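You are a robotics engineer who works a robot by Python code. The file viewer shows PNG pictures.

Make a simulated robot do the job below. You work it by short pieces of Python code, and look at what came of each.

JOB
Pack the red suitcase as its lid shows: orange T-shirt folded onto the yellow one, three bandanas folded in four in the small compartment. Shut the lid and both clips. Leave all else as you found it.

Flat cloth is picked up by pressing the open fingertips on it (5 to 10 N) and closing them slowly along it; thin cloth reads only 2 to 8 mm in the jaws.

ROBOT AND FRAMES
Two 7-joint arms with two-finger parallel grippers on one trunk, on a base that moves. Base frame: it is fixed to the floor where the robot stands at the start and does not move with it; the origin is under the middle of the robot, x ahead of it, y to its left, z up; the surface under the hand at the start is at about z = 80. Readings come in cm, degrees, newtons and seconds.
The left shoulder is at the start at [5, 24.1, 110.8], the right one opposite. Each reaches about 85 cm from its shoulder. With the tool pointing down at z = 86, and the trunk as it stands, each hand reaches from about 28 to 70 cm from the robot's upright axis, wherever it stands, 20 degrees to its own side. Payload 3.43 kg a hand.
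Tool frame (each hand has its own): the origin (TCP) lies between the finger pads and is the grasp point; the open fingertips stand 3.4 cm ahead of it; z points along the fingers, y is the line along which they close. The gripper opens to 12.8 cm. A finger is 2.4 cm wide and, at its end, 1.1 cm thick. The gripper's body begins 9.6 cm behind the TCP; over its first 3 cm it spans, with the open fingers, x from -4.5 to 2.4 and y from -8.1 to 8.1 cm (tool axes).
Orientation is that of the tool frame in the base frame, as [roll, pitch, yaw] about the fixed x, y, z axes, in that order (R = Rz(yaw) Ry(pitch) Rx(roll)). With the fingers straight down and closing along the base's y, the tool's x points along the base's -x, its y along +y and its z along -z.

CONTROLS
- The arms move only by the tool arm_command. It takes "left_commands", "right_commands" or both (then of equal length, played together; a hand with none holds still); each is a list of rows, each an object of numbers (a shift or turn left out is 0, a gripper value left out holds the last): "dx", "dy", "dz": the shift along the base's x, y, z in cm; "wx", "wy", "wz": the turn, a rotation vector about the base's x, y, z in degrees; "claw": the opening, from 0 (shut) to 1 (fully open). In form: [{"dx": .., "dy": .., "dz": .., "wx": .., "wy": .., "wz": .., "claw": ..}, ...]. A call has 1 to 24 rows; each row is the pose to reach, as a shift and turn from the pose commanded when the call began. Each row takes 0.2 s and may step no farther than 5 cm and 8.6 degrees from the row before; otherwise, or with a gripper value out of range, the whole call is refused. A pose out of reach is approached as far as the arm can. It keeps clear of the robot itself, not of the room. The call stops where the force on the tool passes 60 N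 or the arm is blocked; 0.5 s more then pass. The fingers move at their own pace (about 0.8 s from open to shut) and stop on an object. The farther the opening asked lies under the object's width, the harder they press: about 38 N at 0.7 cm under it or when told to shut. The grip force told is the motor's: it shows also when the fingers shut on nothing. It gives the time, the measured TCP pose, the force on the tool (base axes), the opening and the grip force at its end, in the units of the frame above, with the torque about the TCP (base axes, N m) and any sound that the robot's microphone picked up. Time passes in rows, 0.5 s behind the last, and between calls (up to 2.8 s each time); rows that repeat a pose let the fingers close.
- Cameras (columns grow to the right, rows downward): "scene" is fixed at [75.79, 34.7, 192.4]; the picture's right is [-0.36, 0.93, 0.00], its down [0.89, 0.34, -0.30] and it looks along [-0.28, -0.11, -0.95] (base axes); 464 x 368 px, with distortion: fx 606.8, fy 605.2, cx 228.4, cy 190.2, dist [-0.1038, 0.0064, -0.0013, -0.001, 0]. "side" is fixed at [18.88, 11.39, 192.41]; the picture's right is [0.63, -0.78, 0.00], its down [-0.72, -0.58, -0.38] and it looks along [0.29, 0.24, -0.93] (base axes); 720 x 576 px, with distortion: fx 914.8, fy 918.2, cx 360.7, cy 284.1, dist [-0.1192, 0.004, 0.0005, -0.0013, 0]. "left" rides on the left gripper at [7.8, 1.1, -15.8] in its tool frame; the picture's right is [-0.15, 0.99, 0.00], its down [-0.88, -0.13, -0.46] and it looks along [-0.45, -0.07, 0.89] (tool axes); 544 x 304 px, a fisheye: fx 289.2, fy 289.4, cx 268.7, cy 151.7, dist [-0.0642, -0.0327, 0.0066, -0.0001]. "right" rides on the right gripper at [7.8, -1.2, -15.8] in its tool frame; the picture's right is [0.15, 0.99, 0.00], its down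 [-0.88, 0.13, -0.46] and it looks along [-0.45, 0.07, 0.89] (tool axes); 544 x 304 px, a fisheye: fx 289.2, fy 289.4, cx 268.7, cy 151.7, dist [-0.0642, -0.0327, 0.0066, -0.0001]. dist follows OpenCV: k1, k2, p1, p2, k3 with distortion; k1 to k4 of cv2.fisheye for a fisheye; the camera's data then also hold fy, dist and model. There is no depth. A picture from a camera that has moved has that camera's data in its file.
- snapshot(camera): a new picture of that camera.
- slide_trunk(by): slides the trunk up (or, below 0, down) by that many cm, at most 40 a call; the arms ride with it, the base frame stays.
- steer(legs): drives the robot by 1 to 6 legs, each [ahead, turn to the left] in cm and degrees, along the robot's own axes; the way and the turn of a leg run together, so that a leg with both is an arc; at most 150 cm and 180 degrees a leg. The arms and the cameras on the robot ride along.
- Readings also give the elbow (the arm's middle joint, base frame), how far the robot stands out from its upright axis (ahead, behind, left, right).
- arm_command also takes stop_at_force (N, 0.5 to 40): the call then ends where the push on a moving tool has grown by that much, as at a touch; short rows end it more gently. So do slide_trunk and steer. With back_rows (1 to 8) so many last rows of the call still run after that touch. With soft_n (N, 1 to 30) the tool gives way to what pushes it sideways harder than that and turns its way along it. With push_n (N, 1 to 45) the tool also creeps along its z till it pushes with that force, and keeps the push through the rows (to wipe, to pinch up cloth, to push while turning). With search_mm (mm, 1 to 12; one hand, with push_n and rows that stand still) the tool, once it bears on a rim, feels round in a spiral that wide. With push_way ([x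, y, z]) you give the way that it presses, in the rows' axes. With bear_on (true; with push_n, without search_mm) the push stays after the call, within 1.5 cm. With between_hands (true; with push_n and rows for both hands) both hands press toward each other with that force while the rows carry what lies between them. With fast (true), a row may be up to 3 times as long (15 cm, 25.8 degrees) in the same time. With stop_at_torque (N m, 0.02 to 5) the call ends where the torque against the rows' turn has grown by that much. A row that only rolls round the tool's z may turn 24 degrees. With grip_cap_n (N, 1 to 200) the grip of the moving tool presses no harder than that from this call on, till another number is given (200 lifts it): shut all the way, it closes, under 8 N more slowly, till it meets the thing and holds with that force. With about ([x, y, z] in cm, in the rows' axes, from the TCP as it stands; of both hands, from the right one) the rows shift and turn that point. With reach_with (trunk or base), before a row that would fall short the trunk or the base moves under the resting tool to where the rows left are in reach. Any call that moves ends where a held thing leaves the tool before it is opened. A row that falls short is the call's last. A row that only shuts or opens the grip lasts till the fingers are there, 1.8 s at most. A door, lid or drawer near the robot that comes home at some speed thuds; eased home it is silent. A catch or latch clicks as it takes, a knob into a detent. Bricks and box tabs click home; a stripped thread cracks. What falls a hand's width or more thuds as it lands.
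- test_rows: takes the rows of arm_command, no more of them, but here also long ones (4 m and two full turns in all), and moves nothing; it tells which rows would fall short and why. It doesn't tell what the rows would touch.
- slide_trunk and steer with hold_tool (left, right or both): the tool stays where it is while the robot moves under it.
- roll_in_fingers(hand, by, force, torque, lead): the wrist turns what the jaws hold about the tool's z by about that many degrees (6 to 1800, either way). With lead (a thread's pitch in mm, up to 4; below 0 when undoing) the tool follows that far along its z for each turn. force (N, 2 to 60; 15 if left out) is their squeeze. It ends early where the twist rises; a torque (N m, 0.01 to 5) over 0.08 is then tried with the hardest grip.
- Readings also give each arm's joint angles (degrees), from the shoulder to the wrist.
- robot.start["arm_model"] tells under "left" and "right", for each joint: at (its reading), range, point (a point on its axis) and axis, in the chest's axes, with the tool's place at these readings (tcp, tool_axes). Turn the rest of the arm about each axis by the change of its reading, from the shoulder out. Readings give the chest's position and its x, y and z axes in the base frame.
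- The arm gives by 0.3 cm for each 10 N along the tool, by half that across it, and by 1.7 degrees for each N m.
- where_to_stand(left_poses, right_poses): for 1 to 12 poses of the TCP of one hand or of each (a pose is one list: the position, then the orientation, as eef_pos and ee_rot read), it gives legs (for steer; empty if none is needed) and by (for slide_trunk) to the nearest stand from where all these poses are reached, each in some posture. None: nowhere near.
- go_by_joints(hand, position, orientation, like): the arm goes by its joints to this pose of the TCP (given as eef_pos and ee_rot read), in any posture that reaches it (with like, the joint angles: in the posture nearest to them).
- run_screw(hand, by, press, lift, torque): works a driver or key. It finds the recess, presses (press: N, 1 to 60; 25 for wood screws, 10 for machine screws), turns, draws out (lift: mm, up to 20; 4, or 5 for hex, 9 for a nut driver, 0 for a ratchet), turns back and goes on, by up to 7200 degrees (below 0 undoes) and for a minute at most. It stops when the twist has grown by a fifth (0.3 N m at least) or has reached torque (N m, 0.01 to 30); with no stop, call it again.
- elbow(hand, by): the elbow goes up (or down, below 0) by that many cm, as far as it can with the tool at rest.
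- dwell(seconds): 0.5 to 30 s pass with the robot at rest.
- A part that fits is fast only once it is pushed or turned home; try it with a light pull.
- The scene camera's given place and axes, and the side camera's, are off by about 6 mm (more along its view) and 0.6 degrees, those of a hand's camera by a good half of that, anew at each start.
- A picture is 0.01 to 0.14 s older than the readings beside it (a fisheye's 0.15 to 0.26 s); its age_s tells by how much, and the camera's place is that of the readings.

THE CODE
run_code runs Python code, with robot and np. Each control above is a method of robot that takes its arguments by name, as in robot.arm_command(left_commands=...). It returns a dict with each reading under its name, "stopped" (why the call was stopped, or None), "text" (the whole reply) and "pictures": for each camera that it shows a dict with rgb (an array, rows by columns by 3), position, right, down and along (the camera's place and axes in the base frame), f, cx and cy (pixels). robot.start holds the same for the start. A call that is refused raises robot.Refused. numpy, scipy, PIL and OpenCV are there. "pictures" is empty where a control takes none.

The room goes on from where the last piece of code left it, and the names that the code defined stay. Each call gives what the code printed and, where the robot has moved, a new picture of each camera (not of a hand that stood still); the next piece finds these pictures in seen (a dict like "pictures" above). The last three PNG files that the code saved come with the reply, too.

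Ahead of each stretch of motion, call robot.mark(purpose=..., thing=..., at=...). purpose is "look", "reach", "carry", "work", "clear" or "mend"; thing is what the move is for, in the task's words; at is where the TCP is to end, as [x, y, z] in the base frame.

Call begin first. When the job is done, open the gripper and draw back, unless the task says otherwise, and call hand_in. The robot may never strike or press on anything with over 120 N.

Request:
begin()

```text
The code runs in /workdir/runs/start0.
clock: 0.0
left_eef_pos: [32.56, 34.29, 100.37]
left_ee_rot: [-179.9, 0.0, -179.9]
left_force: [0.0, 0.0, 0.0]
left_ft_torque: [0.0, 0.0, 0.0]
left_finger_gap: 12.8
left_grasp_force: 0.0
left_joint angles: [-7.6, 112.9, 24.0, 124.0, 117.4, -89.5, 40.4]
left_elbow: [8.5, 52.4, 123.3]
right_eef_pos: [37.06, 4.08, 104.26]
right_ee_rot: [180.0, 0.0, -180.0]
right_force: [0.0, 0.0, 0.0]
right_ft_torque: [0.0, 0.0, 0.0]
right_finger_gap: 12.8
right_grasp_force: 0.1
right_joint angles: [108.9, 5.5, -79.7, 90.0, -70.8, 101.5, -91.8]
right_elbow: [34.3, -25.1, 121.2]
trunk travel left (down, up): [-28.0, 12.1]
robot x, y, heading: [0.0, -0.01, -0.1]
stands out: [42.0, 28.0, 60.0, 31.0]
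chest position: [-0.0, 0.0, 110.84]
chest axes: [[1.0, 0.0, 0.0], [0.0, 1.0, 0.0], [0.0, 0.0, 1.0]]
at 0 s; pictures: scene, right, left, side
```

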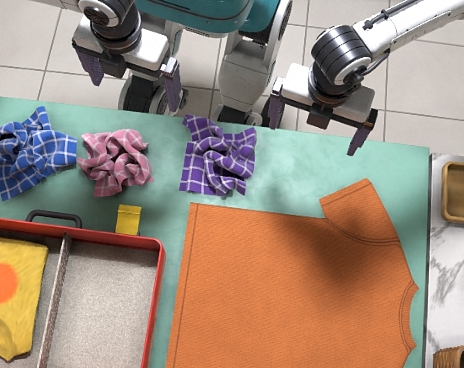

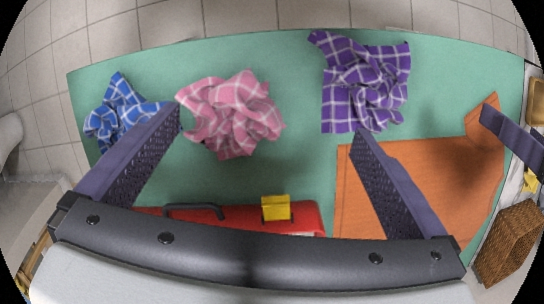

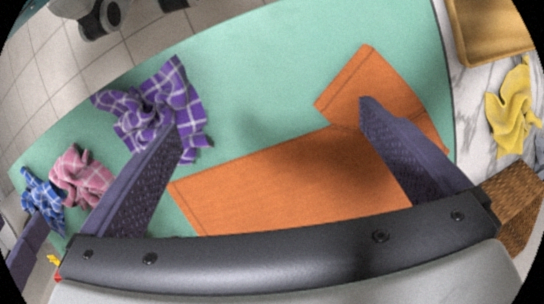

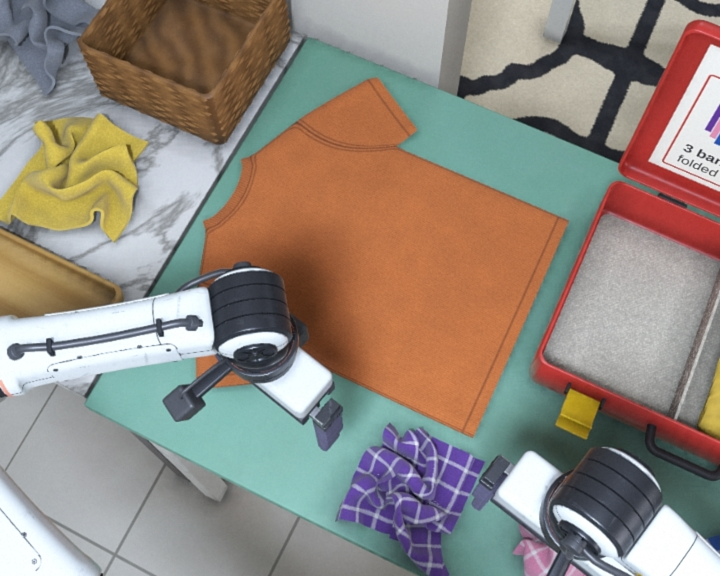

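```python
import numpy as np, cv2, json
from PIL import Image
print(robot.start.keys())
for k,v in robot.start.items():
    if k not in('pictures','text'): print(k, v)
for c,p in robot.start['pictures'].items():
    print(c,{k:(v if k!='rgb' else v.shape) for k,v in p.items()})
def up(p,s=2,name='a.png',crop=None):
    im=p['rgb'] if isinstance(p,dict) else p
    if crop: im=im[crop[1]:crop[3],crop[0]:crop[2]]
    Image.fromarray(cv2.resize(im,None,fx=s,fy=s,interpolation=cv2.INTER_CUBIC)).save(name)
P=robot.start['pictures']
up(P['scene'],3,'scene.png'); up(P['side'],2,'side.png'); up(P['right'],2.5,'right.png')
print([m for m in dir(robot) if not m.startswith('_')])
```

```text
dict_keys(['stopped', 'text', 'clock', 'left_eef_pos', 'left_ee_rot', 'left_force', 'left_ft_torque', 'left_finger_gap', 'left_grasp_force', 'left_joint angles', 'left_elbow', 'right_eef_pos', 'right_ee_rot', 'right_force', 'right_ft_torque', 'right_finger_gap', 'right_grasp_force', 'right_joint angles', 'right_elbow', 'trunk travel left (down, up)', 'robot x, y, heading', 'stands out', 'chest position', 'chest axes', 'pictures', 'arm_model'])
stopped None
clock 0.0
left_eef_pos [32.56, 34.29, 100.37]
left_ee_rot [-179.9, 0.0, -179.9]
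left_force [0.0, 0.0, 0.0]
left_ft_torque [0.0, 0.0, 0.0]
left_finger_gap 12.8
left_grasp_force 0.0
left_joint angles [-7.6, 112.9, 24.0, 124.0, 117.4, -89.5, 40.4]
left_elbow [8.5, 52.4, 123.3]
right_eef_pos [37.06, 4.08, 104.26]
right_ee_rot [180.0, 0.0, -180.0]
right_force [0.0, 0.0, 0.0]
right_ft_torque [0.0, 0.0, 0.0]
right_finger_gap 12.8
right_grasp_force 0.1
right_joint angles [108.9, 5.5, -79.7, 90.0, -70.8, 101.5, -91.8]
right_elbow [34.3, -25.1, 121.2]
trunk travel left (down, up) [-28.0, 12.1]
robot x, y, heading [0.0, -0.01, -0.1]
stands out [42.0, 28.0, 60.0, 31.0]
chest position [-0.0, 0.0, 110.84]
chest axes [[1.0, 0.0, 0.0], [0.0, 1.0, 0.0], [0.0, 0.0, 1.0]]
arm_model {'left': {'at': [-7.58, 112.88, 23.98, 124.03, 117.37, -89.48, 40.4], 'range': [[-66.0, 170.0], [-23.0, 147.0], [-147.0, 147.0], [2.0, 144.0], [-164.0, 164.0], [-115.0, 115.0], [-172.0, 172.0]], 'point': [[5.0, 17.68, 0.0], [5.0, 24.12, 0.0], [5.48, 32.68, 3.58], [8.5, 52.36, 12.45], [16.98, 47.5, 13.29], [32.54, 34.32, 13.13], [32.54, 34.31, 7.63]], 'axis': [[0.0, -1.0, 0.0], [0.9913, 0.0, -0.1319], [-0.0513, -0.9213, -0.3853], [0.2918, 0.3552, -0.8881], [-0.7629, 0.6465, 0.0079], [-0.6465, -0.7629, 0.0002], [-0.0008, 0.0009, 1.0]], 'slides': [False, False, False, False, False, False, False], 'tcp': [32.56, 34.3, -10.47], 'tool_axes': [[-1.0, -0.0021, -0.0008], [-0.0021, 1.0, -0.0009], [0.0008, -0.0009, -1.0]]}, 'right': {'at': [108.93, 5.49, -79.74, 90.03, -70.77, 101.46, -91.84], 'range': [[-66.0, 170.0], [-23.0, 147.0], [-147.0, 147.0], [2.0, 144.0], [-164.0, 164.0], [-115.0, 115.0], [-172.0, 172.0]], 'point': [[5.0, -17.67, 0.0], [5.0, -24.11, 0.0], [13.76, -25.01, 3.0], [34.25, -25.12, 10.41], [36.43, -15.91, 12.96], [37.06, 4.07, 17.02], [37.06, 4.07, 11.52]], 'axis': [[0.0, -1.0, 0.0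], [0.3243, 0.0, -0.9459], [0.9416, -0.0957, 0.3228], [-0.3353, -0.1773, 0.9253], [0.0308, 0.9795, 0.1989], [-0.9995, 0.0315, -0.0001], [0.0001, 0.0002, -1.0]], 'slides': [False, False, False, False, False, False, False], 'tcp': [37.06, 4.08, -6.58], 'tool_axes': [[-1.0, -0.0005, -0.0001], [-0.0005, 1.0, 0.0002], [0.0001, 0.0002, -1.0]]}}
scene {'position': array([ 75.79,  34.7 , 192.4 ]), 'right': array([-0.3553,  0.9348,  0.    ]), 'down': array([ 0.8904,  0.3385, -0.3043]), 'along': array([-0.2844, -0.1081, -0.9526]), 'f': 606.8, 'cx': 228.4, 'cy': 190.2, 'fy': 605.2, 'dist': array([-0.1038,  0.0064, -0.0013, -0.001 ,  0.    ]), 'model': 'radial', 'age_s': 0.123, 'rgb': (368, 464, 3)}
right {'position': array([ 29.32,   2.95, 120.11]), 'right': array([-0.1465,  0.9892, -0.0019]), 'down': array([0.8805, 0.1312, 0.4555]), 'along': array([ 0.4508,  0.0651, -0.8903]), 'f': 289.2, 'cx': 268.7, 'cy': 151.7, 'fy': 289.4, 'dist': array([-0.0642, -0.0327,  0.0066, -0.0001]), 'model': 'fisheye', 'age_s': 0.233, 'rgb': (304, 544, 3)}
left {'position': array([ 24.81,  35.37, 116.23]), 'right': array([ 0.1447,  0.9895, -0.0025]), 'down': array([ 0.8804, -0.1276,  0.4566]), 'along': array([ 0.4515, -0.0683, -0.8896]), 'f': 289.2, 'cx': 268.7, 'cy': 151.7, 'fy': 289.4, 'dist': array([-0.0642, -0.0327,  0.0066, -0.0001]), 'model': 'fisheye', 'age_s': 0.206, 'rgb': (304, 544, 3)}
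side {'position': array([ 18.88,  11.39, 192.41]), 'right': array([ 0.6295, -0.777 ,  0.    ]), 'down': array([-0.7197, -0.583 , -0.377 ]), 'along': array([ 0.2929,  0.2373, -0.9262]), 'f': 914.8, 'cx': 360.7, 'cy': 284.1, 'fy': 918.2, 'dist': array([-0.1192,  0.004 ,  0.0005, -0.0013,  0.    ]), 'model': 'radial', 'age_s': 0.135, 'rgb': (576, 720, 3)}
['Refused', 'start']
at 0 s; pictures: scene.png, side.png, right.png
```

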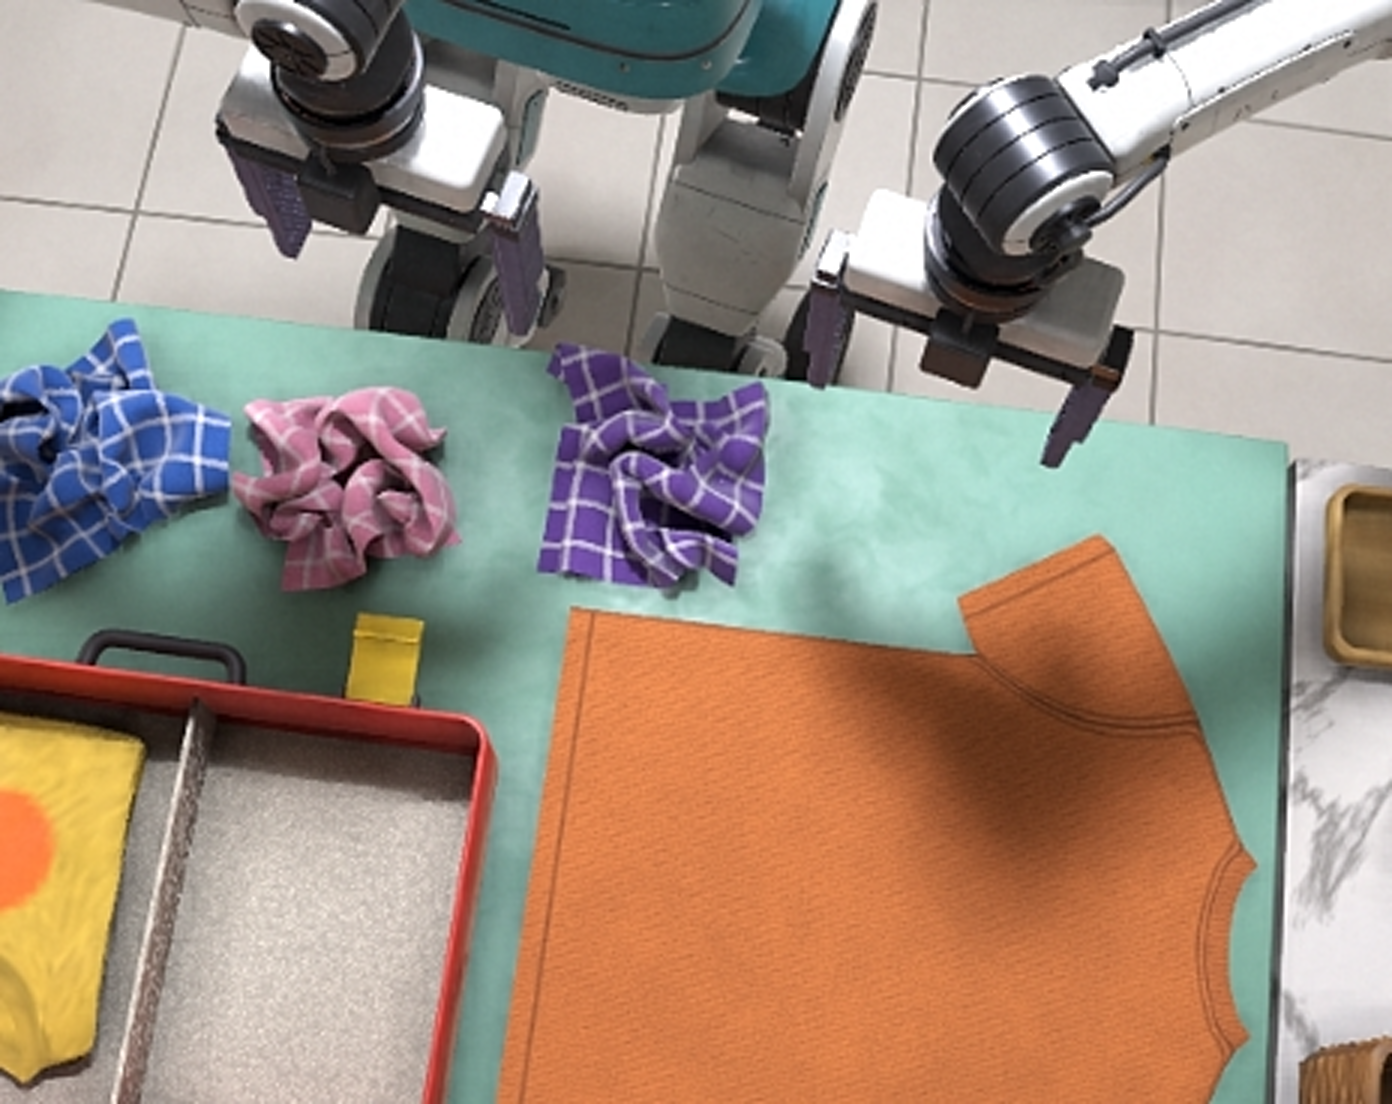

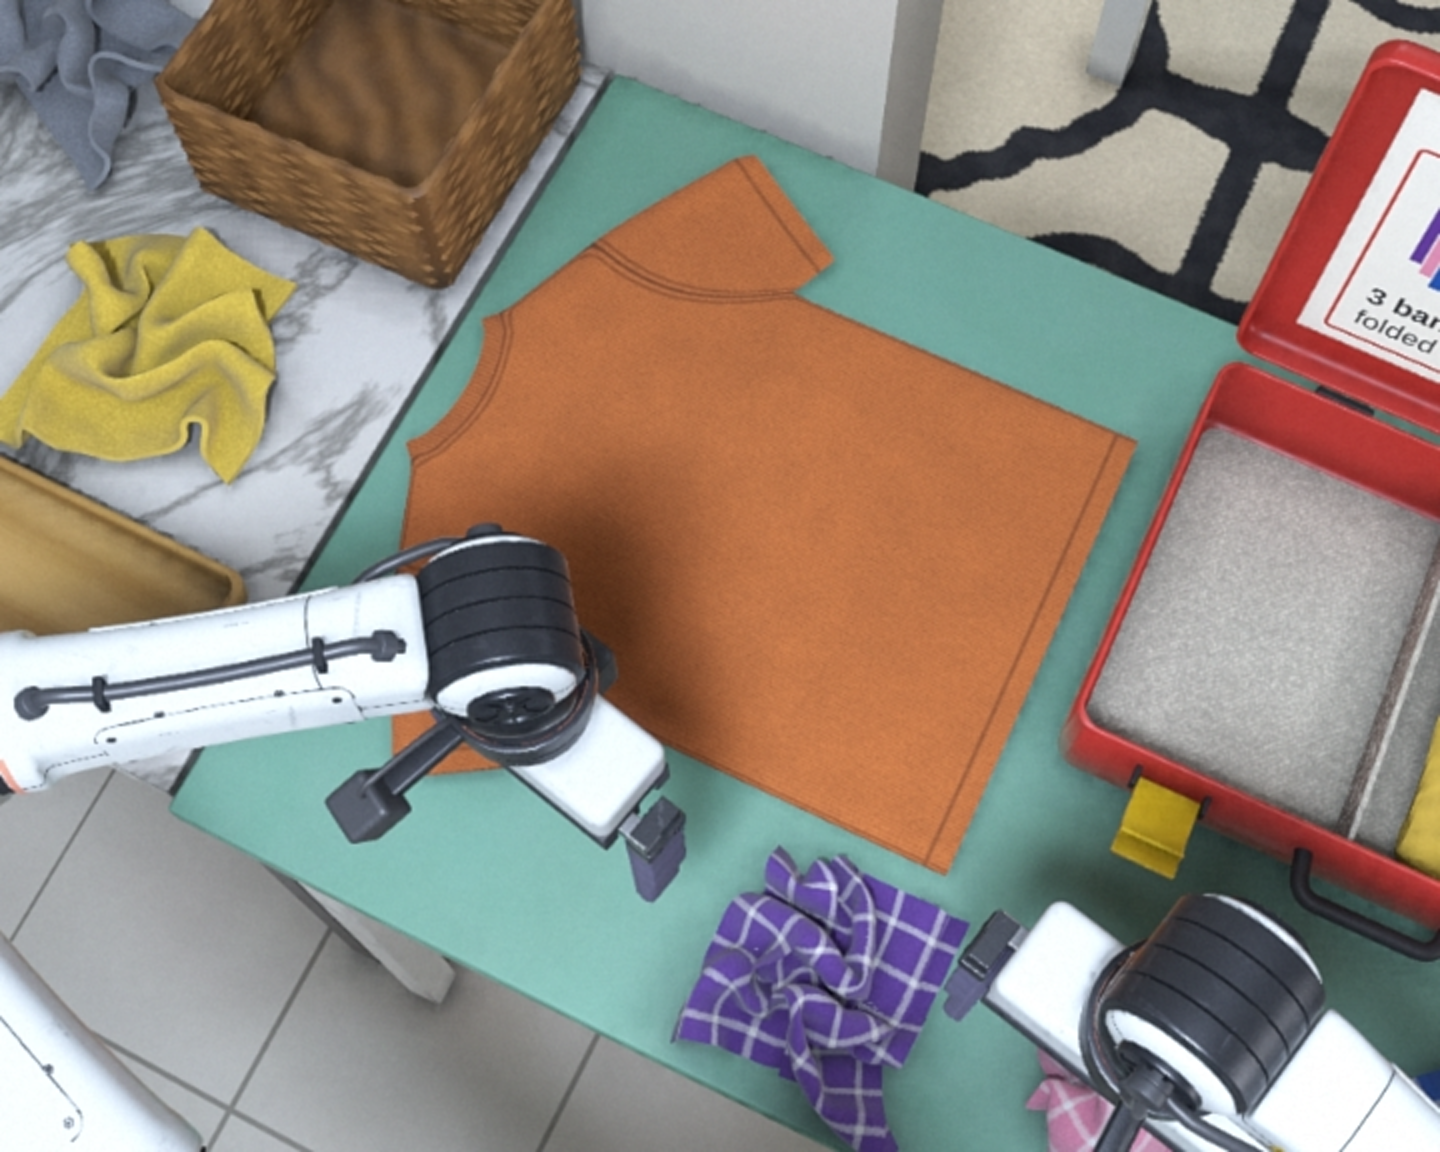

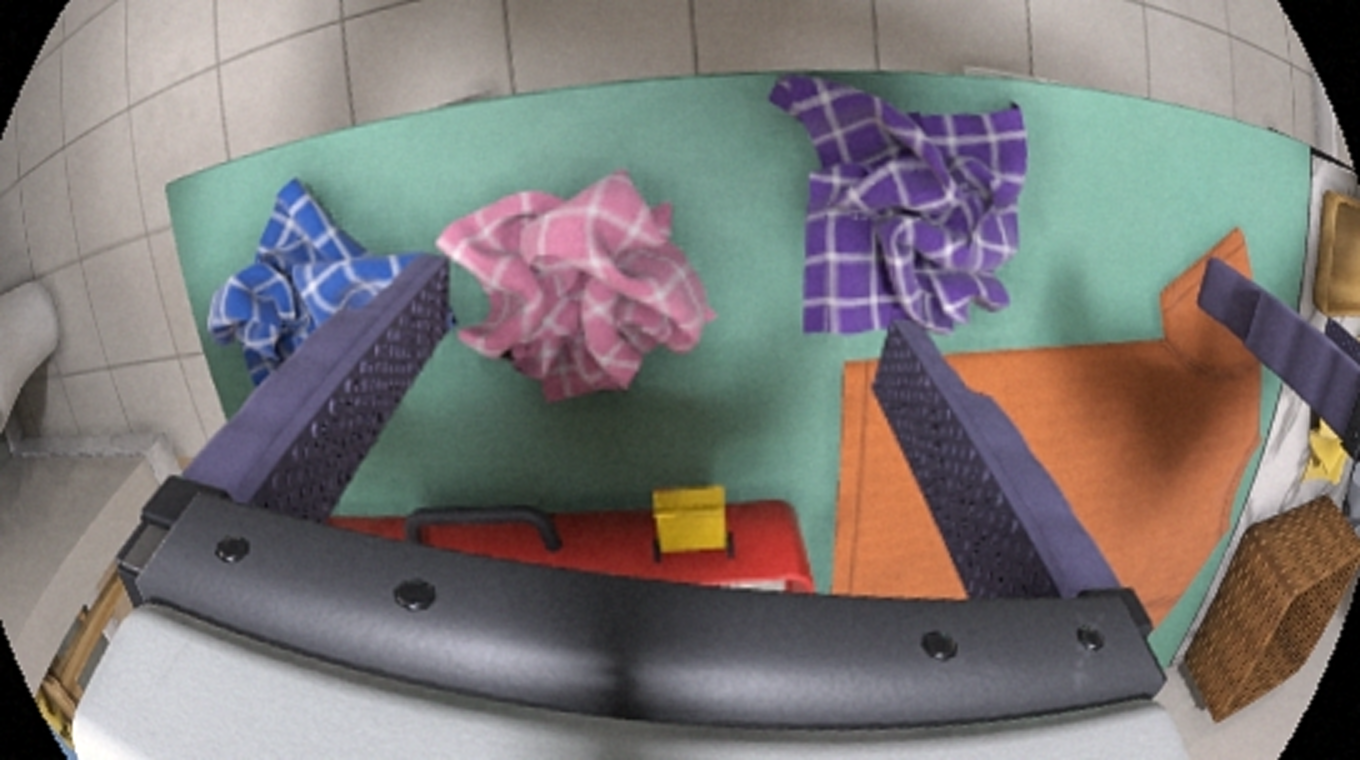

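```python
from scipy.spatial.transform import Rotation as Rot
def Kd(p): return np.array([[p['f'],0,p['cx']],[0,p.get('fy',p['f']),p['cy']],[0,0,1.]]), np.array(p['dist'],float)
def Rc(p): return np.array([p['right'],p['down'],p['along']],float)
def proj(p,X):
    X=np.atleast_2d(np.array(X,float)); c=(X-np.array(p['position']))@Rc(p).T
    K,d=Kd(p)
    if p['model']=='fisheye':
        r=np.hypot(c[:,0],c[:,1]); th=np.arctan2(r,c[:,2]); t2=th*th
        td=th*(1+d[0]*t2+d[1]*t2**2+d[2]*t2**3+d[3]*t2**4); s=td/np.maximum(r,1e-9)
        x=c[:,0]*s; y=c[:,1]*s
        bad=th>1.35
    else:
        x=c[:,0]/c[:,2]; y=c[:,1]/c[:,2]; r2=x*x+y*y
        k=1+d[0]*r2+d[1]*r2*r2+d[4]*r2**3
        x,y=x*k+2*d[2]*x*y+d[3]*(r2+2*x*x), y*k+d[2]*(r2+2*y*y)+2*d[3]*x*y
        bad=(r2>1.2)|(c[:,2]<=0)
    uv=np.stack([K[0,0]*x+K[0,2],K[1,1]*y+K[1,2]],1); uv[bad]=-1e4
    return uv
def ray(p,uv):
    K,d=Kd(p); uv=np.array(uv,float).reshape(-1,1,2)
    if p['model']=='fisheye':
        x=(uv[:,0,0]-K[0,2])/K[0,0]; y=(uv[:,0,1]-K[1,2])/K[1,1]; td=np.hypot(x,y)
        ths=np.linspace(0,1.35,2000); t2=ths**2; tds=ths*(1+d[0]*t2+d[1]*t2**2+d[2]*t2**3+d[3]*t2**4)
        th=np.interp(td,tds,ths); s=np.sin(th)/np.maximum(td,1e-9)
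        c=np.stack([x*s,y*s,np.cos(th)],1)
    else:
        n=cv2.undistortPoints(uv,K,d).reshape(-1,2); c=np.c_[n,np.ones(len(n))]
    w=c@Rc(p); return w/np.linalg.norm(w,axis=1,keepdims=True)
def onz(p,uv,z=80.):
    w=ray(p,uv); o=np.array(p['position']); t=(z-o[2])/w[:,2]
    r=o+w*t[:,None]; return r[0] if len(r)==1 else r
def tri(obs):
    A=np.zeros((3,3)); b=np.zeros(3); L=[]
    for p,uv in obs:
        w=ray(p,uv)[0]; o=np.array(p['position']); M=np.eye(3)-np.outer(w,w); A+=M; b+=M@o; L.append((M,o))
    X=np.linalg.solve(A,b); return X,[round(float(np.linalg.norm(M@(X-o))),2) for M,o in L]
def ortho(p,x0,x1,y0,y1,z=80.,s=10,grid=10,name=None):
    # up = +x, left = +y
    H=int((x1-x0)*s); W=int((y1-y0)*s)
    xs=x1-(np.arange(H)+.5)/s; ys=y1-(np.arange(W)+.5)/s
    X,Y=np.meshgrid(xs,ys,indexing='ij')
    uv=proj(p,np.c_[X.ravel(),Y.ravel(),np.full(X.size,z)]).astype(np.float32)
    im=cv2.remap(p['rgb'],uv[:,0].reshape(H,W),uv[:,1].reshape(H,W),cv2.INTER_CUBIC)
    if grid:
        ov=im.copy()
        for x in np.arange(np.ceil(x0/grid)*grid,x1,grid):
            r=int((x1-x)*s); cv2.line(ov,(0,r),(W,r),(255,255,255),1)
        for y in np.arange(np.ceil(y0/grid)*grid,y1,grid):
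            c=int((y1-y)*s); cv2.line(ov,(c,0),(c,H),(255,255,255),1)
        im=cv2.addWeighted(im,.65,ov,.35,0)
        for x in np.arange(np.ceil(x0/grid)*grid,x1,grid):
            r=int((x1-x)*s); cv2.putText(im,'%g'%x,(2,r-2),0,.45,(255,255,0),1,cv2.LINE_AA)
        for y in np.arange(np.ceil(y0/grid)*grid,y1,grid):
            c=int((y1-y)*s); cv2.putText(im,'%g'%y,(c+2,12),0,.45,(255,255,0),1,cv2.LINE_AA)
    if name: Image.fromarray(im).save(name)
    return im
P0=P
ortho(P['side'],10,120,-40,90,s=9,name='o_side.png'); ortho(P['scene'],10,120,-40,90,s=9,name='o_scene.png'); ortho(P['right'],10,120,-60,70,s=9,name='o_right.png')
# shirt corner triangulation
print(tri([(P['scene'],(571/3,607/3)),(P['side'],(947/2,875/2))]))
print(tri([(P['scene'],(1256/3,867/3)),(P['side'],(407/2,441/2))]))
print(tri([(P['scene'],(1250/3,1039/3)),(P['side'],(483/2,319/2))]))
print(tri([(P['scene'],(1288/3,442/3)),(P['side'],(171/2,808/2))]))
```

```text
(array([47.22588085, 16.14042066, 80.46248211]), [0.13, 0.13])
(array([47.95306458, 62.15987752, 81.00768722]), [0.2, 0.2])
(array([58.22314457, 64.62743601, 80.94432861]), [0.07, 0.07])
(array([19.65018721, 56.60212274, 80.76671672]), [0.17, 0.17])
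at 0 s; pictures: o_side.png, o_scene.png, o_right.png
```

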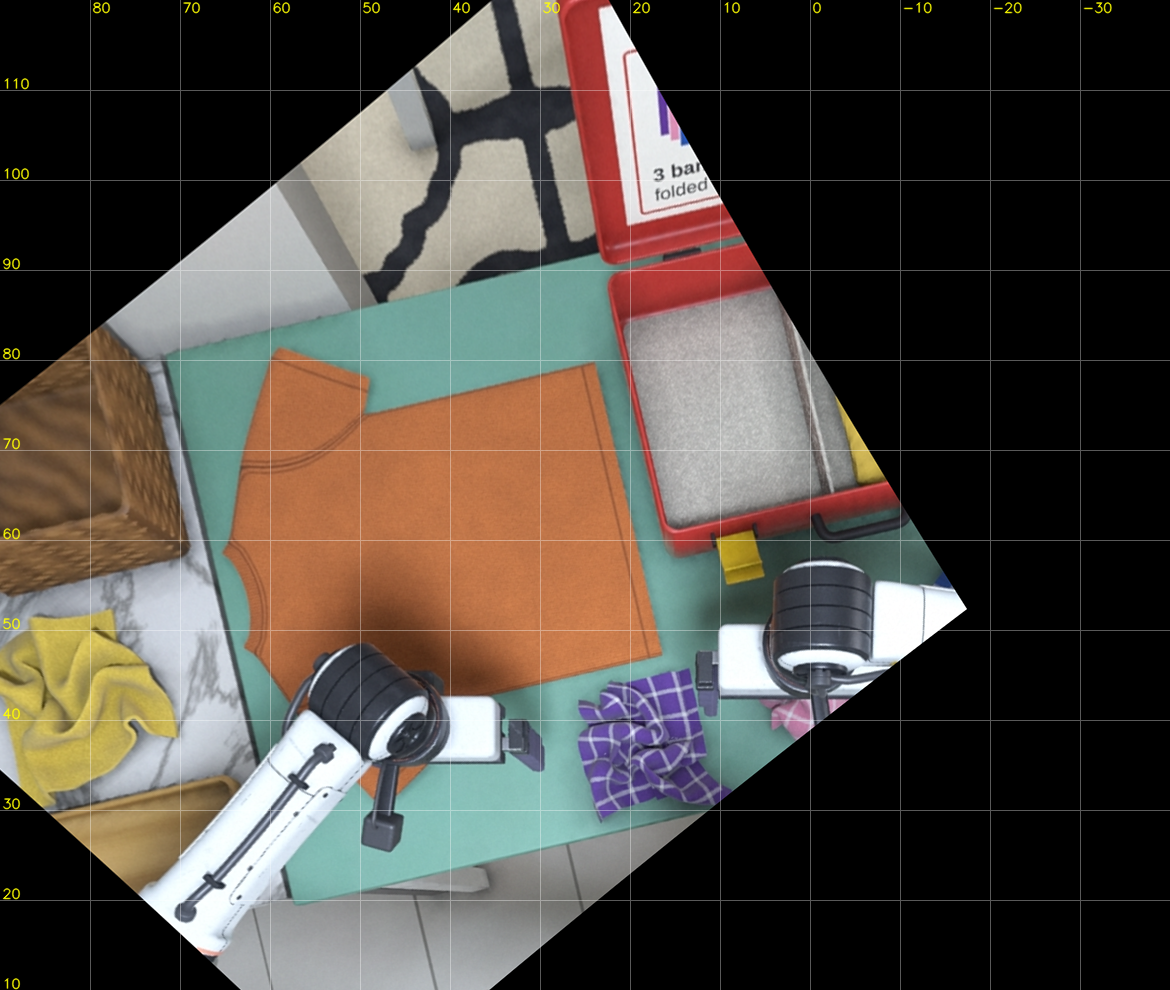

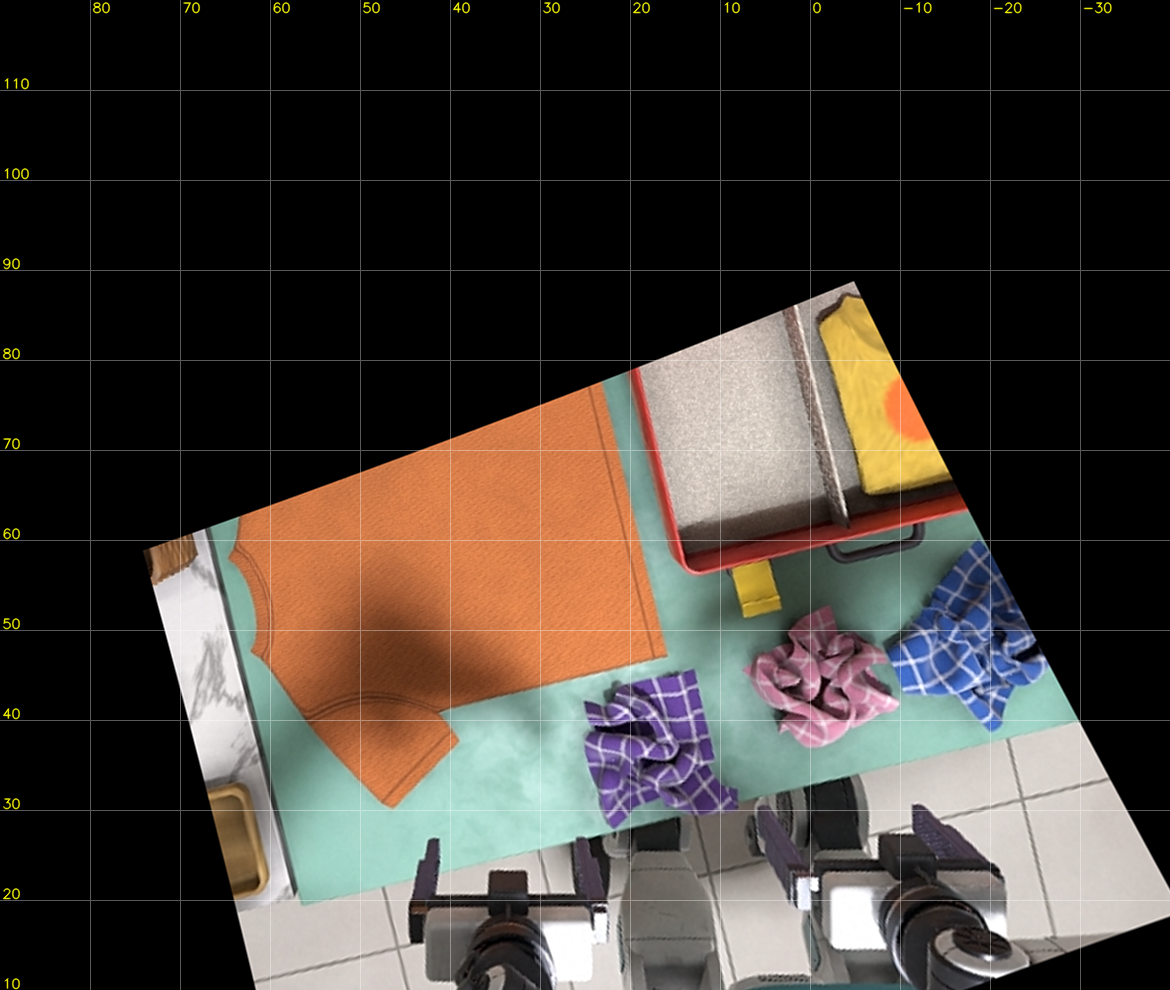

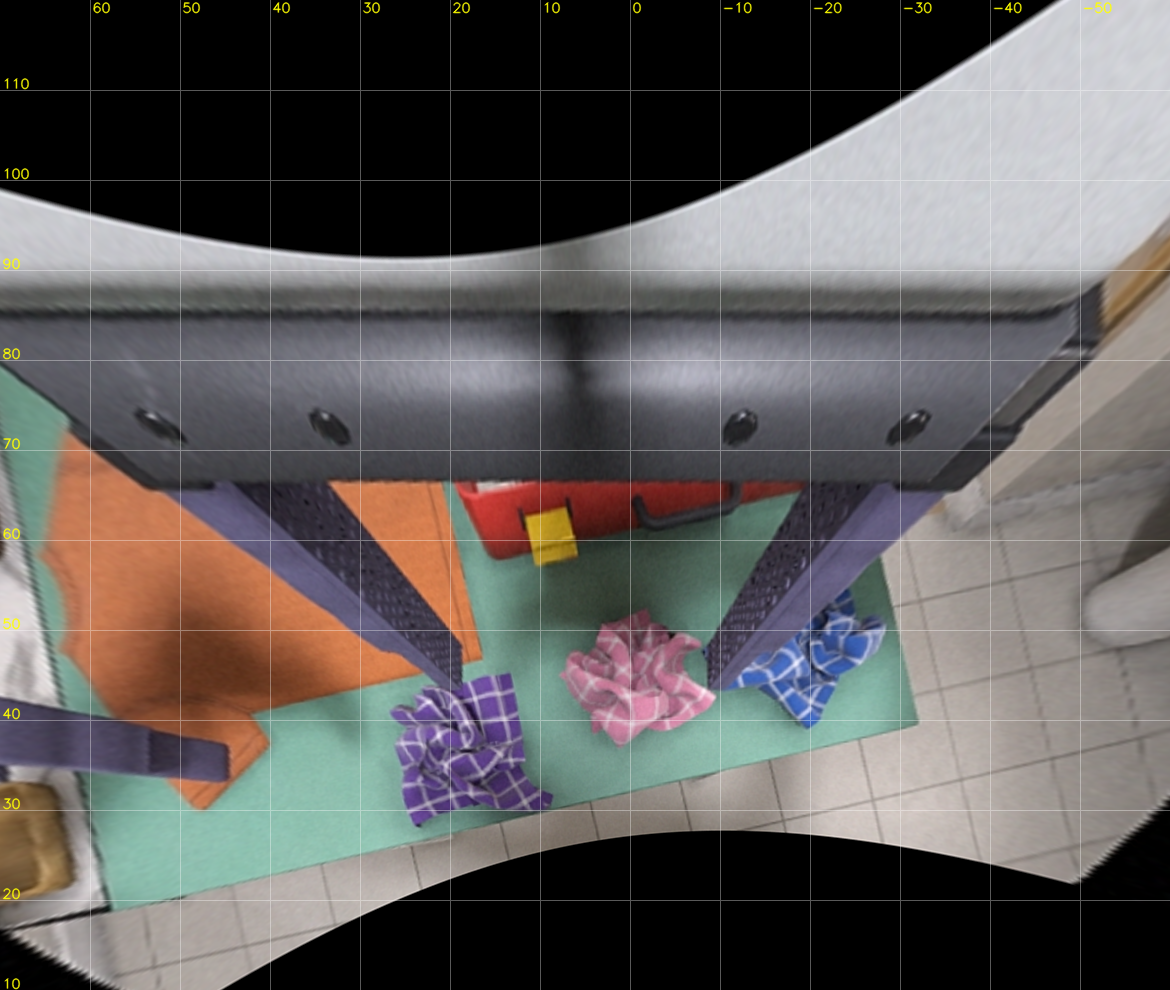

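```python
# table direction
a=onz(P['scene'],(1288/3,442/3),80.5); b=onz(P['scene'],(0,291/3),80.5); print(a,b,np.degrees(np.arctan2(-(a-b)[0],(a-b)[1])))
a=onz(P['side'],(171/2,808/2),80.5); b=onz(P['side'],(833/2,1151/2),80.5);c=onz(P['side'],(613/2,73/2),80.5); print(a,b,c,np.degrees(np.arctan2(-(a-b)[0],(a-b)[1])),np.degrees(np.arctan2((c-a)[1],(c-a)[0])))
TH=np.radians(13.1); RT=Rot.from_euler('z',TH).as_matrix()
def T2B(v): return np.array(v,float)@RT.T
def B2T(v): return np.array(v,float)@RT
def camT(p):
    q=dict(p)
    for k in('position','right','down','along'): q[k]=B2T(p[k])
    return q
PT={k:camT(v) for k,v in P.items()}
print('leg foot',onz(PT['side'],(440/2,1003/2),0))
for n,uv in dict(hemN=(947,875),hemF=(1137,442),pitF=(797,293),slF1=(834,262),slF2=(752,155),shF=(597,245),nkF=(483,319),nkN=(407,441)).items(): print(n,onz(PT['side'],np.array(uv)/2,80.5).round(1))
for n,uv in dict(hemN=(571,607),pitN=(975,654),slN1=(958,599),slN2=(1103,533),shN=(1198,720),nkN=(1256,867),nkF=(1250,1039)).items(): print(n,onz(PT['scene'],np.array(uv)/3,80.5).round(1))
AM=robot.start['arm_model']
def fk(h,q):
    m=AM[h]; R=np.eye(3); t=np.zeros(3); pts=[];axs=[]
    for i in range(7):
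        a=np.array(m['axis'][i]); a=a/np.linalg.norm(a); p=np.array(m['point'][i])
        pts.append(R@p+t); axs.append(R@a)
        Ri=Rot.from_rotvec(a*np.radians(q[i]-m['at'][i])).as_matrix()
        t=R@(p-Ri@p)+t; R=R@Ri
    return R@np.array(m['tcp'])+t, R@np.array(m['tool_axes']).T, np.array(pts), np.array(axs)
for h in AM:
    p,R,pts,ax=fk(h,AM[h]['at']); print(h,p,R.round(2),np.linalg.norm(pts[3]-pts[1]),np.linalg.norm(pts[5]-pts[3]))
    for e in (2,10,20,30):
        q=list(AM[h]['at']); q[3]=e; p,R,pts,ax=fk(h,q); print(e,np.linalg.norm(pts[5]-pts[1]))
a=ortho(PT['side'],25,115,-45,65,z=80.5,s=10,name='o_side.png'); b=ortho(PT['scene'],25,115,-45,65,z=80.5,s=10,name='o_scene.png')
up(P['left'],2.5,'left.png')
```

```text
[19.60874701 56.49301302 80.5       ] [ 40.21771509 -29.41744858  80.5       ] 13.489715482794077
[19.59006924 56.88437473 80.5       ] [29.6297055  11.58771786 80.5       ] [80.19791569 71.50668271 80.5       ] 12.497117500738456 13.564027253637743
leg foot [34.65393493 46.11292121  0.        ]
hemN [49.6  5.1 80.5]
hemF [82.7  5.2 80.5]
pitF [83.1 31.  80.5]
slF1 [86.5 29.7 80.5]
slF2 [92.2 38.9 80.5]
shF [80.4 45.6 80.5]
nkF [71.6 50.  80.5]
nkN [61.  50.1 80.5]
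hemN [49.7  4.9 80.5]
pitN [49.3 30.9 80.5]
slN1 [45.8 29.5 80.5]
slN2 [40.  38.5 80.5]
shN [51.8 45.4 80.5]
nkN [60.7 49.6 80.5]
nkF [71.3 49.8 80.5]
left [ 32.56  34.3  -10.47] [[-1. -0.  0.]
 [-0.  1. -0.]
 [-0. -0. -1.]] 31.060426590760144 30.063692387995193
2 61.0533074832876
10 61.10977478686032
20 60.76190674716998
30 59.9517300844347
right [37.06  4.08 -6.58] [[-1. -0.  0.]
 [-0.  1.  0.]
 [-0.  0. -1.]] 31.063655612306803 30.06067697175165
2 61.05376827483325
10 61.109877198438255
20 60.7615620909026
30 59.95094257289518
at 0 s; pictures: o_side.png, o_scene.png, left.png
```

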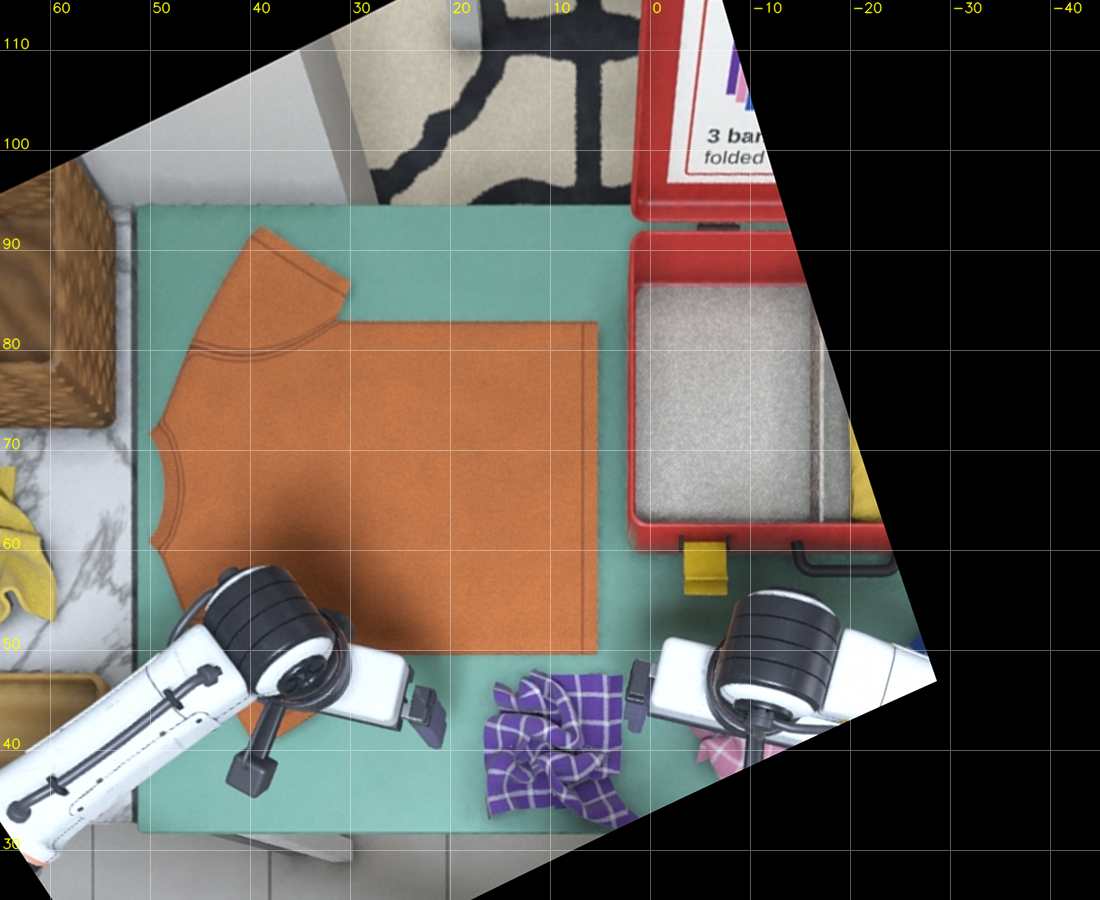

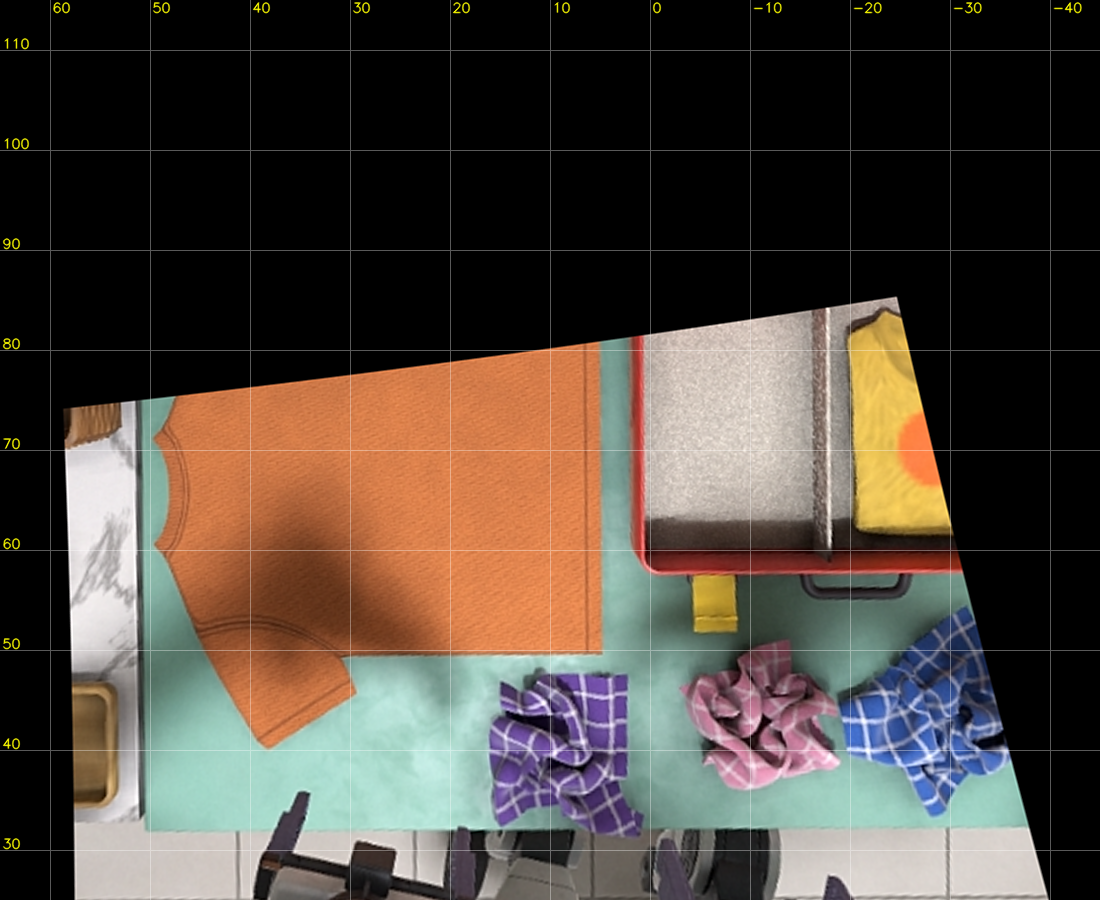

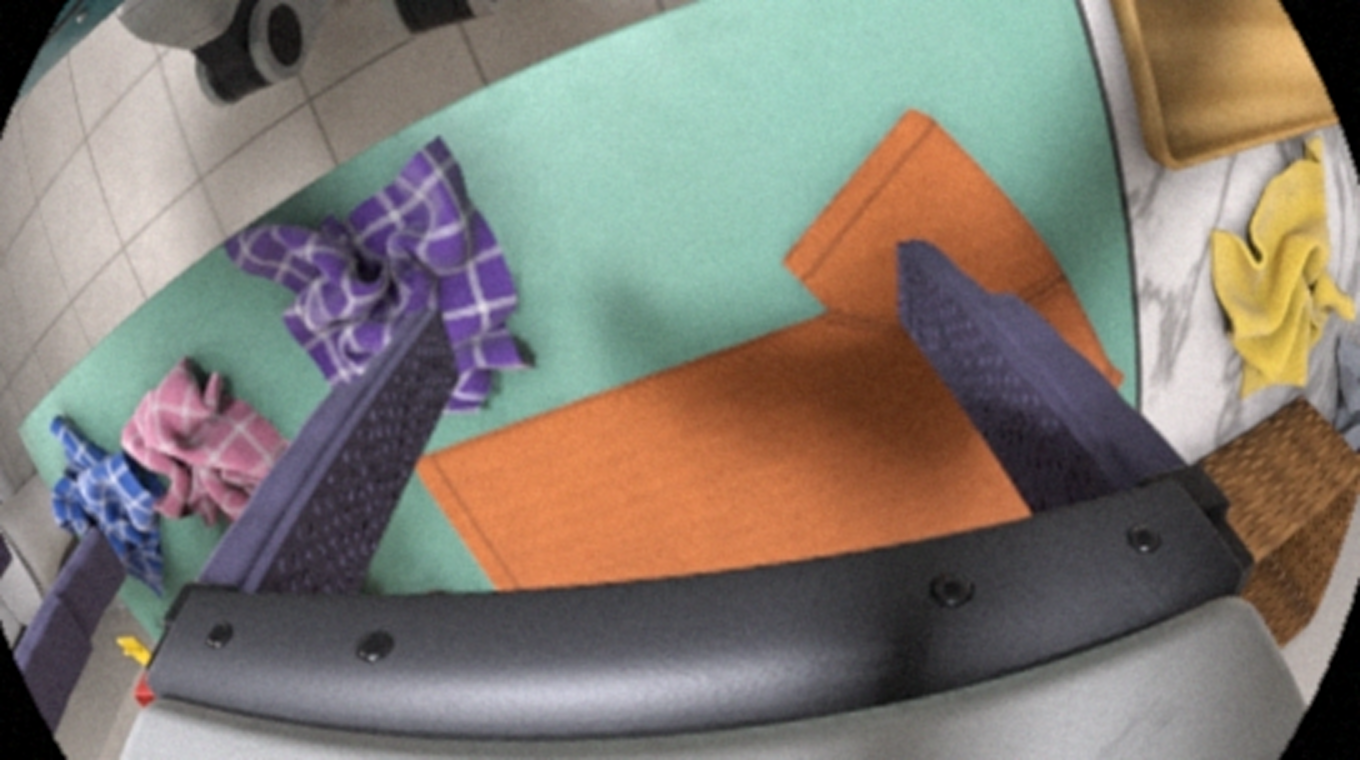

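```python
up(P['scene'],6,'a.png',(110,0,310,140)); up(P['left'],6,'b.png',(0,0,220,100)); up(P['side'],4,'c.png',(500,330,720,500))
for uv in [(625,65),(705,63)]:
    print(tri([(P['scene'],np.array(uv)/3),(P['left'],(80/2.5,15/2.5))]))
print('knee',tri([(P['scene'],(760/3,362/3)),(P['left'],(285/2.5,40/2.5))]))
print('clip',tri([(PT['scene'],(358/3,615/3)),(PT['side'],(1113/2,848/2))]),tri([(PT['scene'],(424/3,619/3)),(PT['side'],(1113/2,848/2))]),tri([(PT['scene'],(358/3,615/3)),(PT['side'],(1172/2,877/2))]))
print('div',tri([(PT['scene'],(197/3,700/3)),(PT['side'],(1352/2,835/2))]))
```

```text
(array([13.56303596,  7.03060956, 90.74524784]), [0.87, 0.87])
(array([15.77781763, 13.2613649 , 96.54907346]), [0.35, 0.35])
knee (array([23.49133895, 19.34109982, 82.9886433 ]), [4.62, 4.62])
clip (array([53.79434965, -4.83101956, 88.38307274]), [1.99, 1.99]) (array([53.58180921, -3.01346216, 87.35537886]), [0.03, 0.03]) (array([53.69451219, -7.02986508, 86.72762376]), [0.16, 0.16])
div (array([ 60.43408327, -15.68057229,  87.45110364]), [0.05, 0.05])
at 0 s; pictures: a.png, b.png, c.png
```

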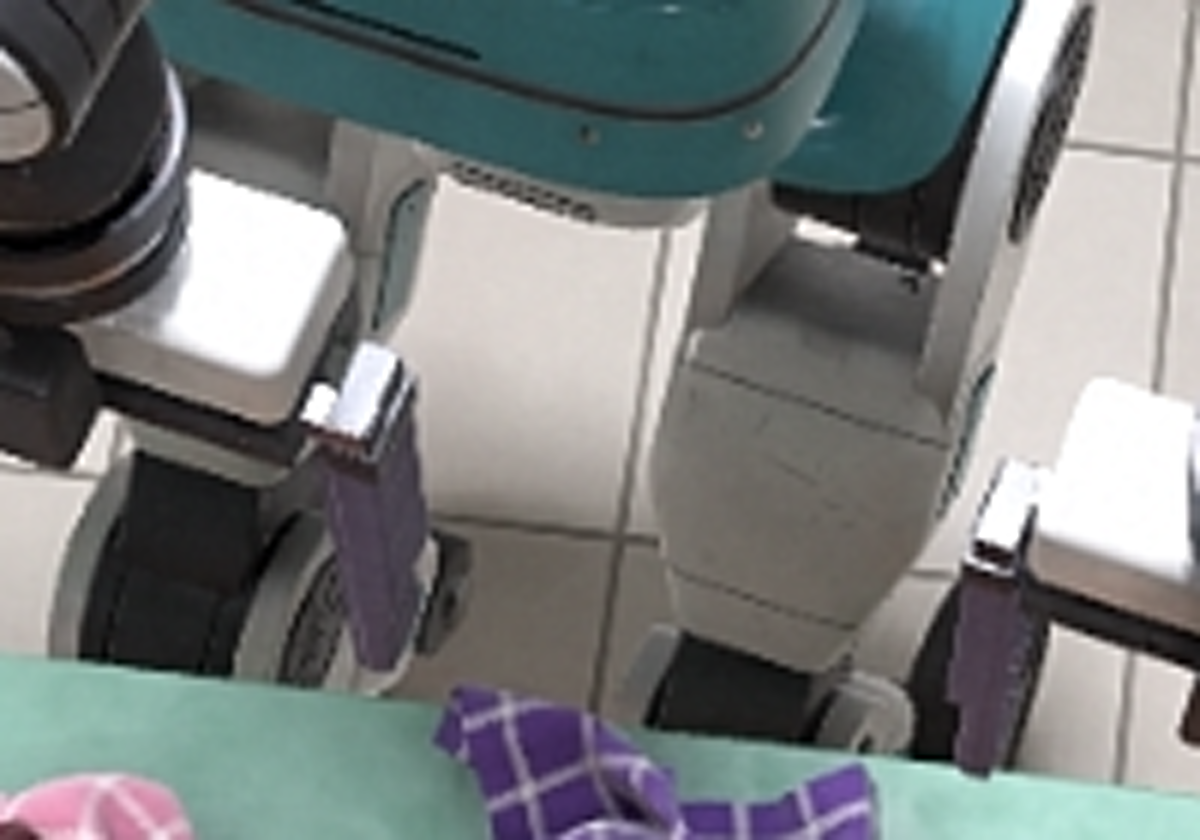

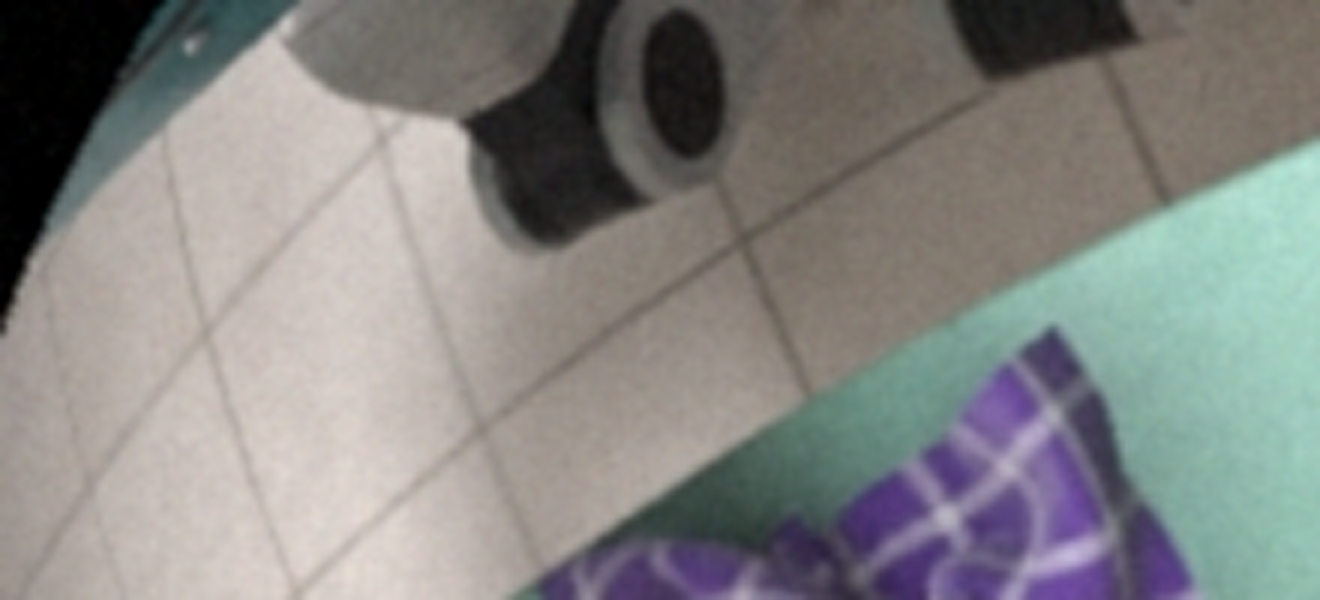

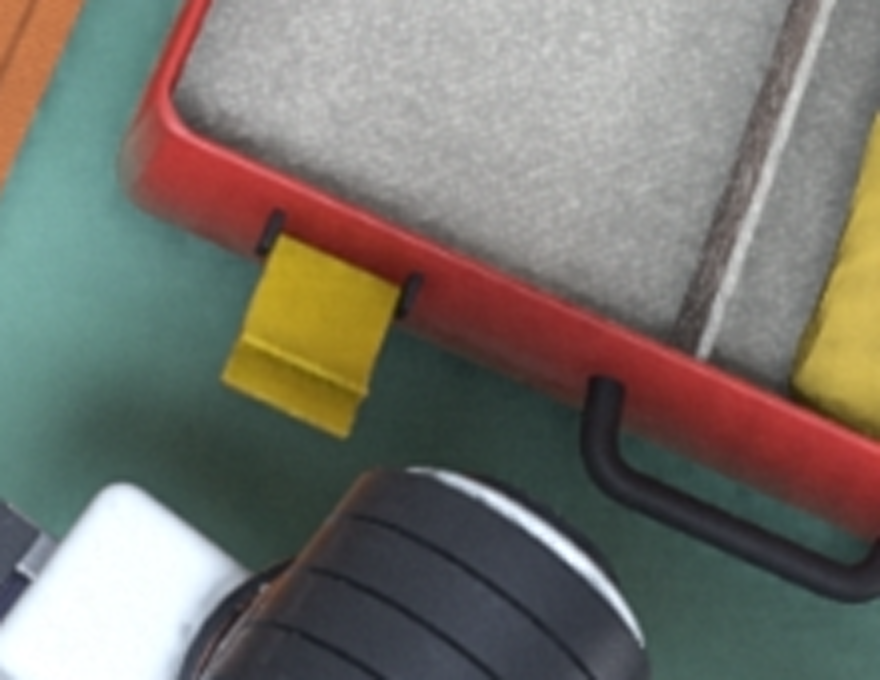

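```python
S=dict(robot.start)
def upd(r):
    global S
    S.update({k:v for k,v in r.items() if k!='pictures'}); return r
def baseT():
    x,y,h=S['robot x, y, heading']; p=B2T([x,y,0]); return np.array([p[0],p[1],h-np.degrees(TH)])
robot.mark(purpose='reach',thing='orange T-shirt',at=T2B([82,7,86]).round(1).tolist())
r=upd(robot.steer(legs=[[0,78],[19.5,-65]]))
print(r['text']); print(baseT())
```

```text
clock: 6.7
left_eef_pos: [37.03, 53.76, 100.36]
left_ee_rot: [-179.9, 0.1, -167.1]
left_force: [-0.4, -0.9, -1.2]
left_ft_torque: [0.17, -0.12, 0.0]
left_finger_gap: 12.8
left_grasp_force: 0.2
left_joint angles: [-7.5, 112.8, 23.9, 124.1, 117.3, -89.5, 40.4]
left_elbow: [9.6, 66.0, 123.2]
right_eef_pos: [48.14, 25.3, 104.26]
right_ee_rot: [-180.0, 0.0, -167.2]
right_force: [-0.6, -2.9, -0.7]
right_ft_torque: [0.43, -0.08, -0.12]
right_finger_gap: 12.8
right_grasp_force: 0.0
right_joint angles: [108.9, 5.4, -79.7, 90.0, -70.8, 101.5, -91.9]
right_elbow: [51.9, -3.8, 121.2]
trunk travel left (down, up): [-28.0, 12.1]
robot x, y, heading: [12.95, 13.23, 12.7]
stands out: [42.0, 28.0, 60.0, 30.0]
chest position: [12.9, 13.08, 110.84]
chest axes: [[0.9751, 0.2216, 0.0003], [-0.2216, 0.9751, -0.0002], [-0.0003, 0.0001, 1.0]]
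[15.61158557  9.95056762 -0.4       ]
at 7 s; pictures: scene, right, left, side
```

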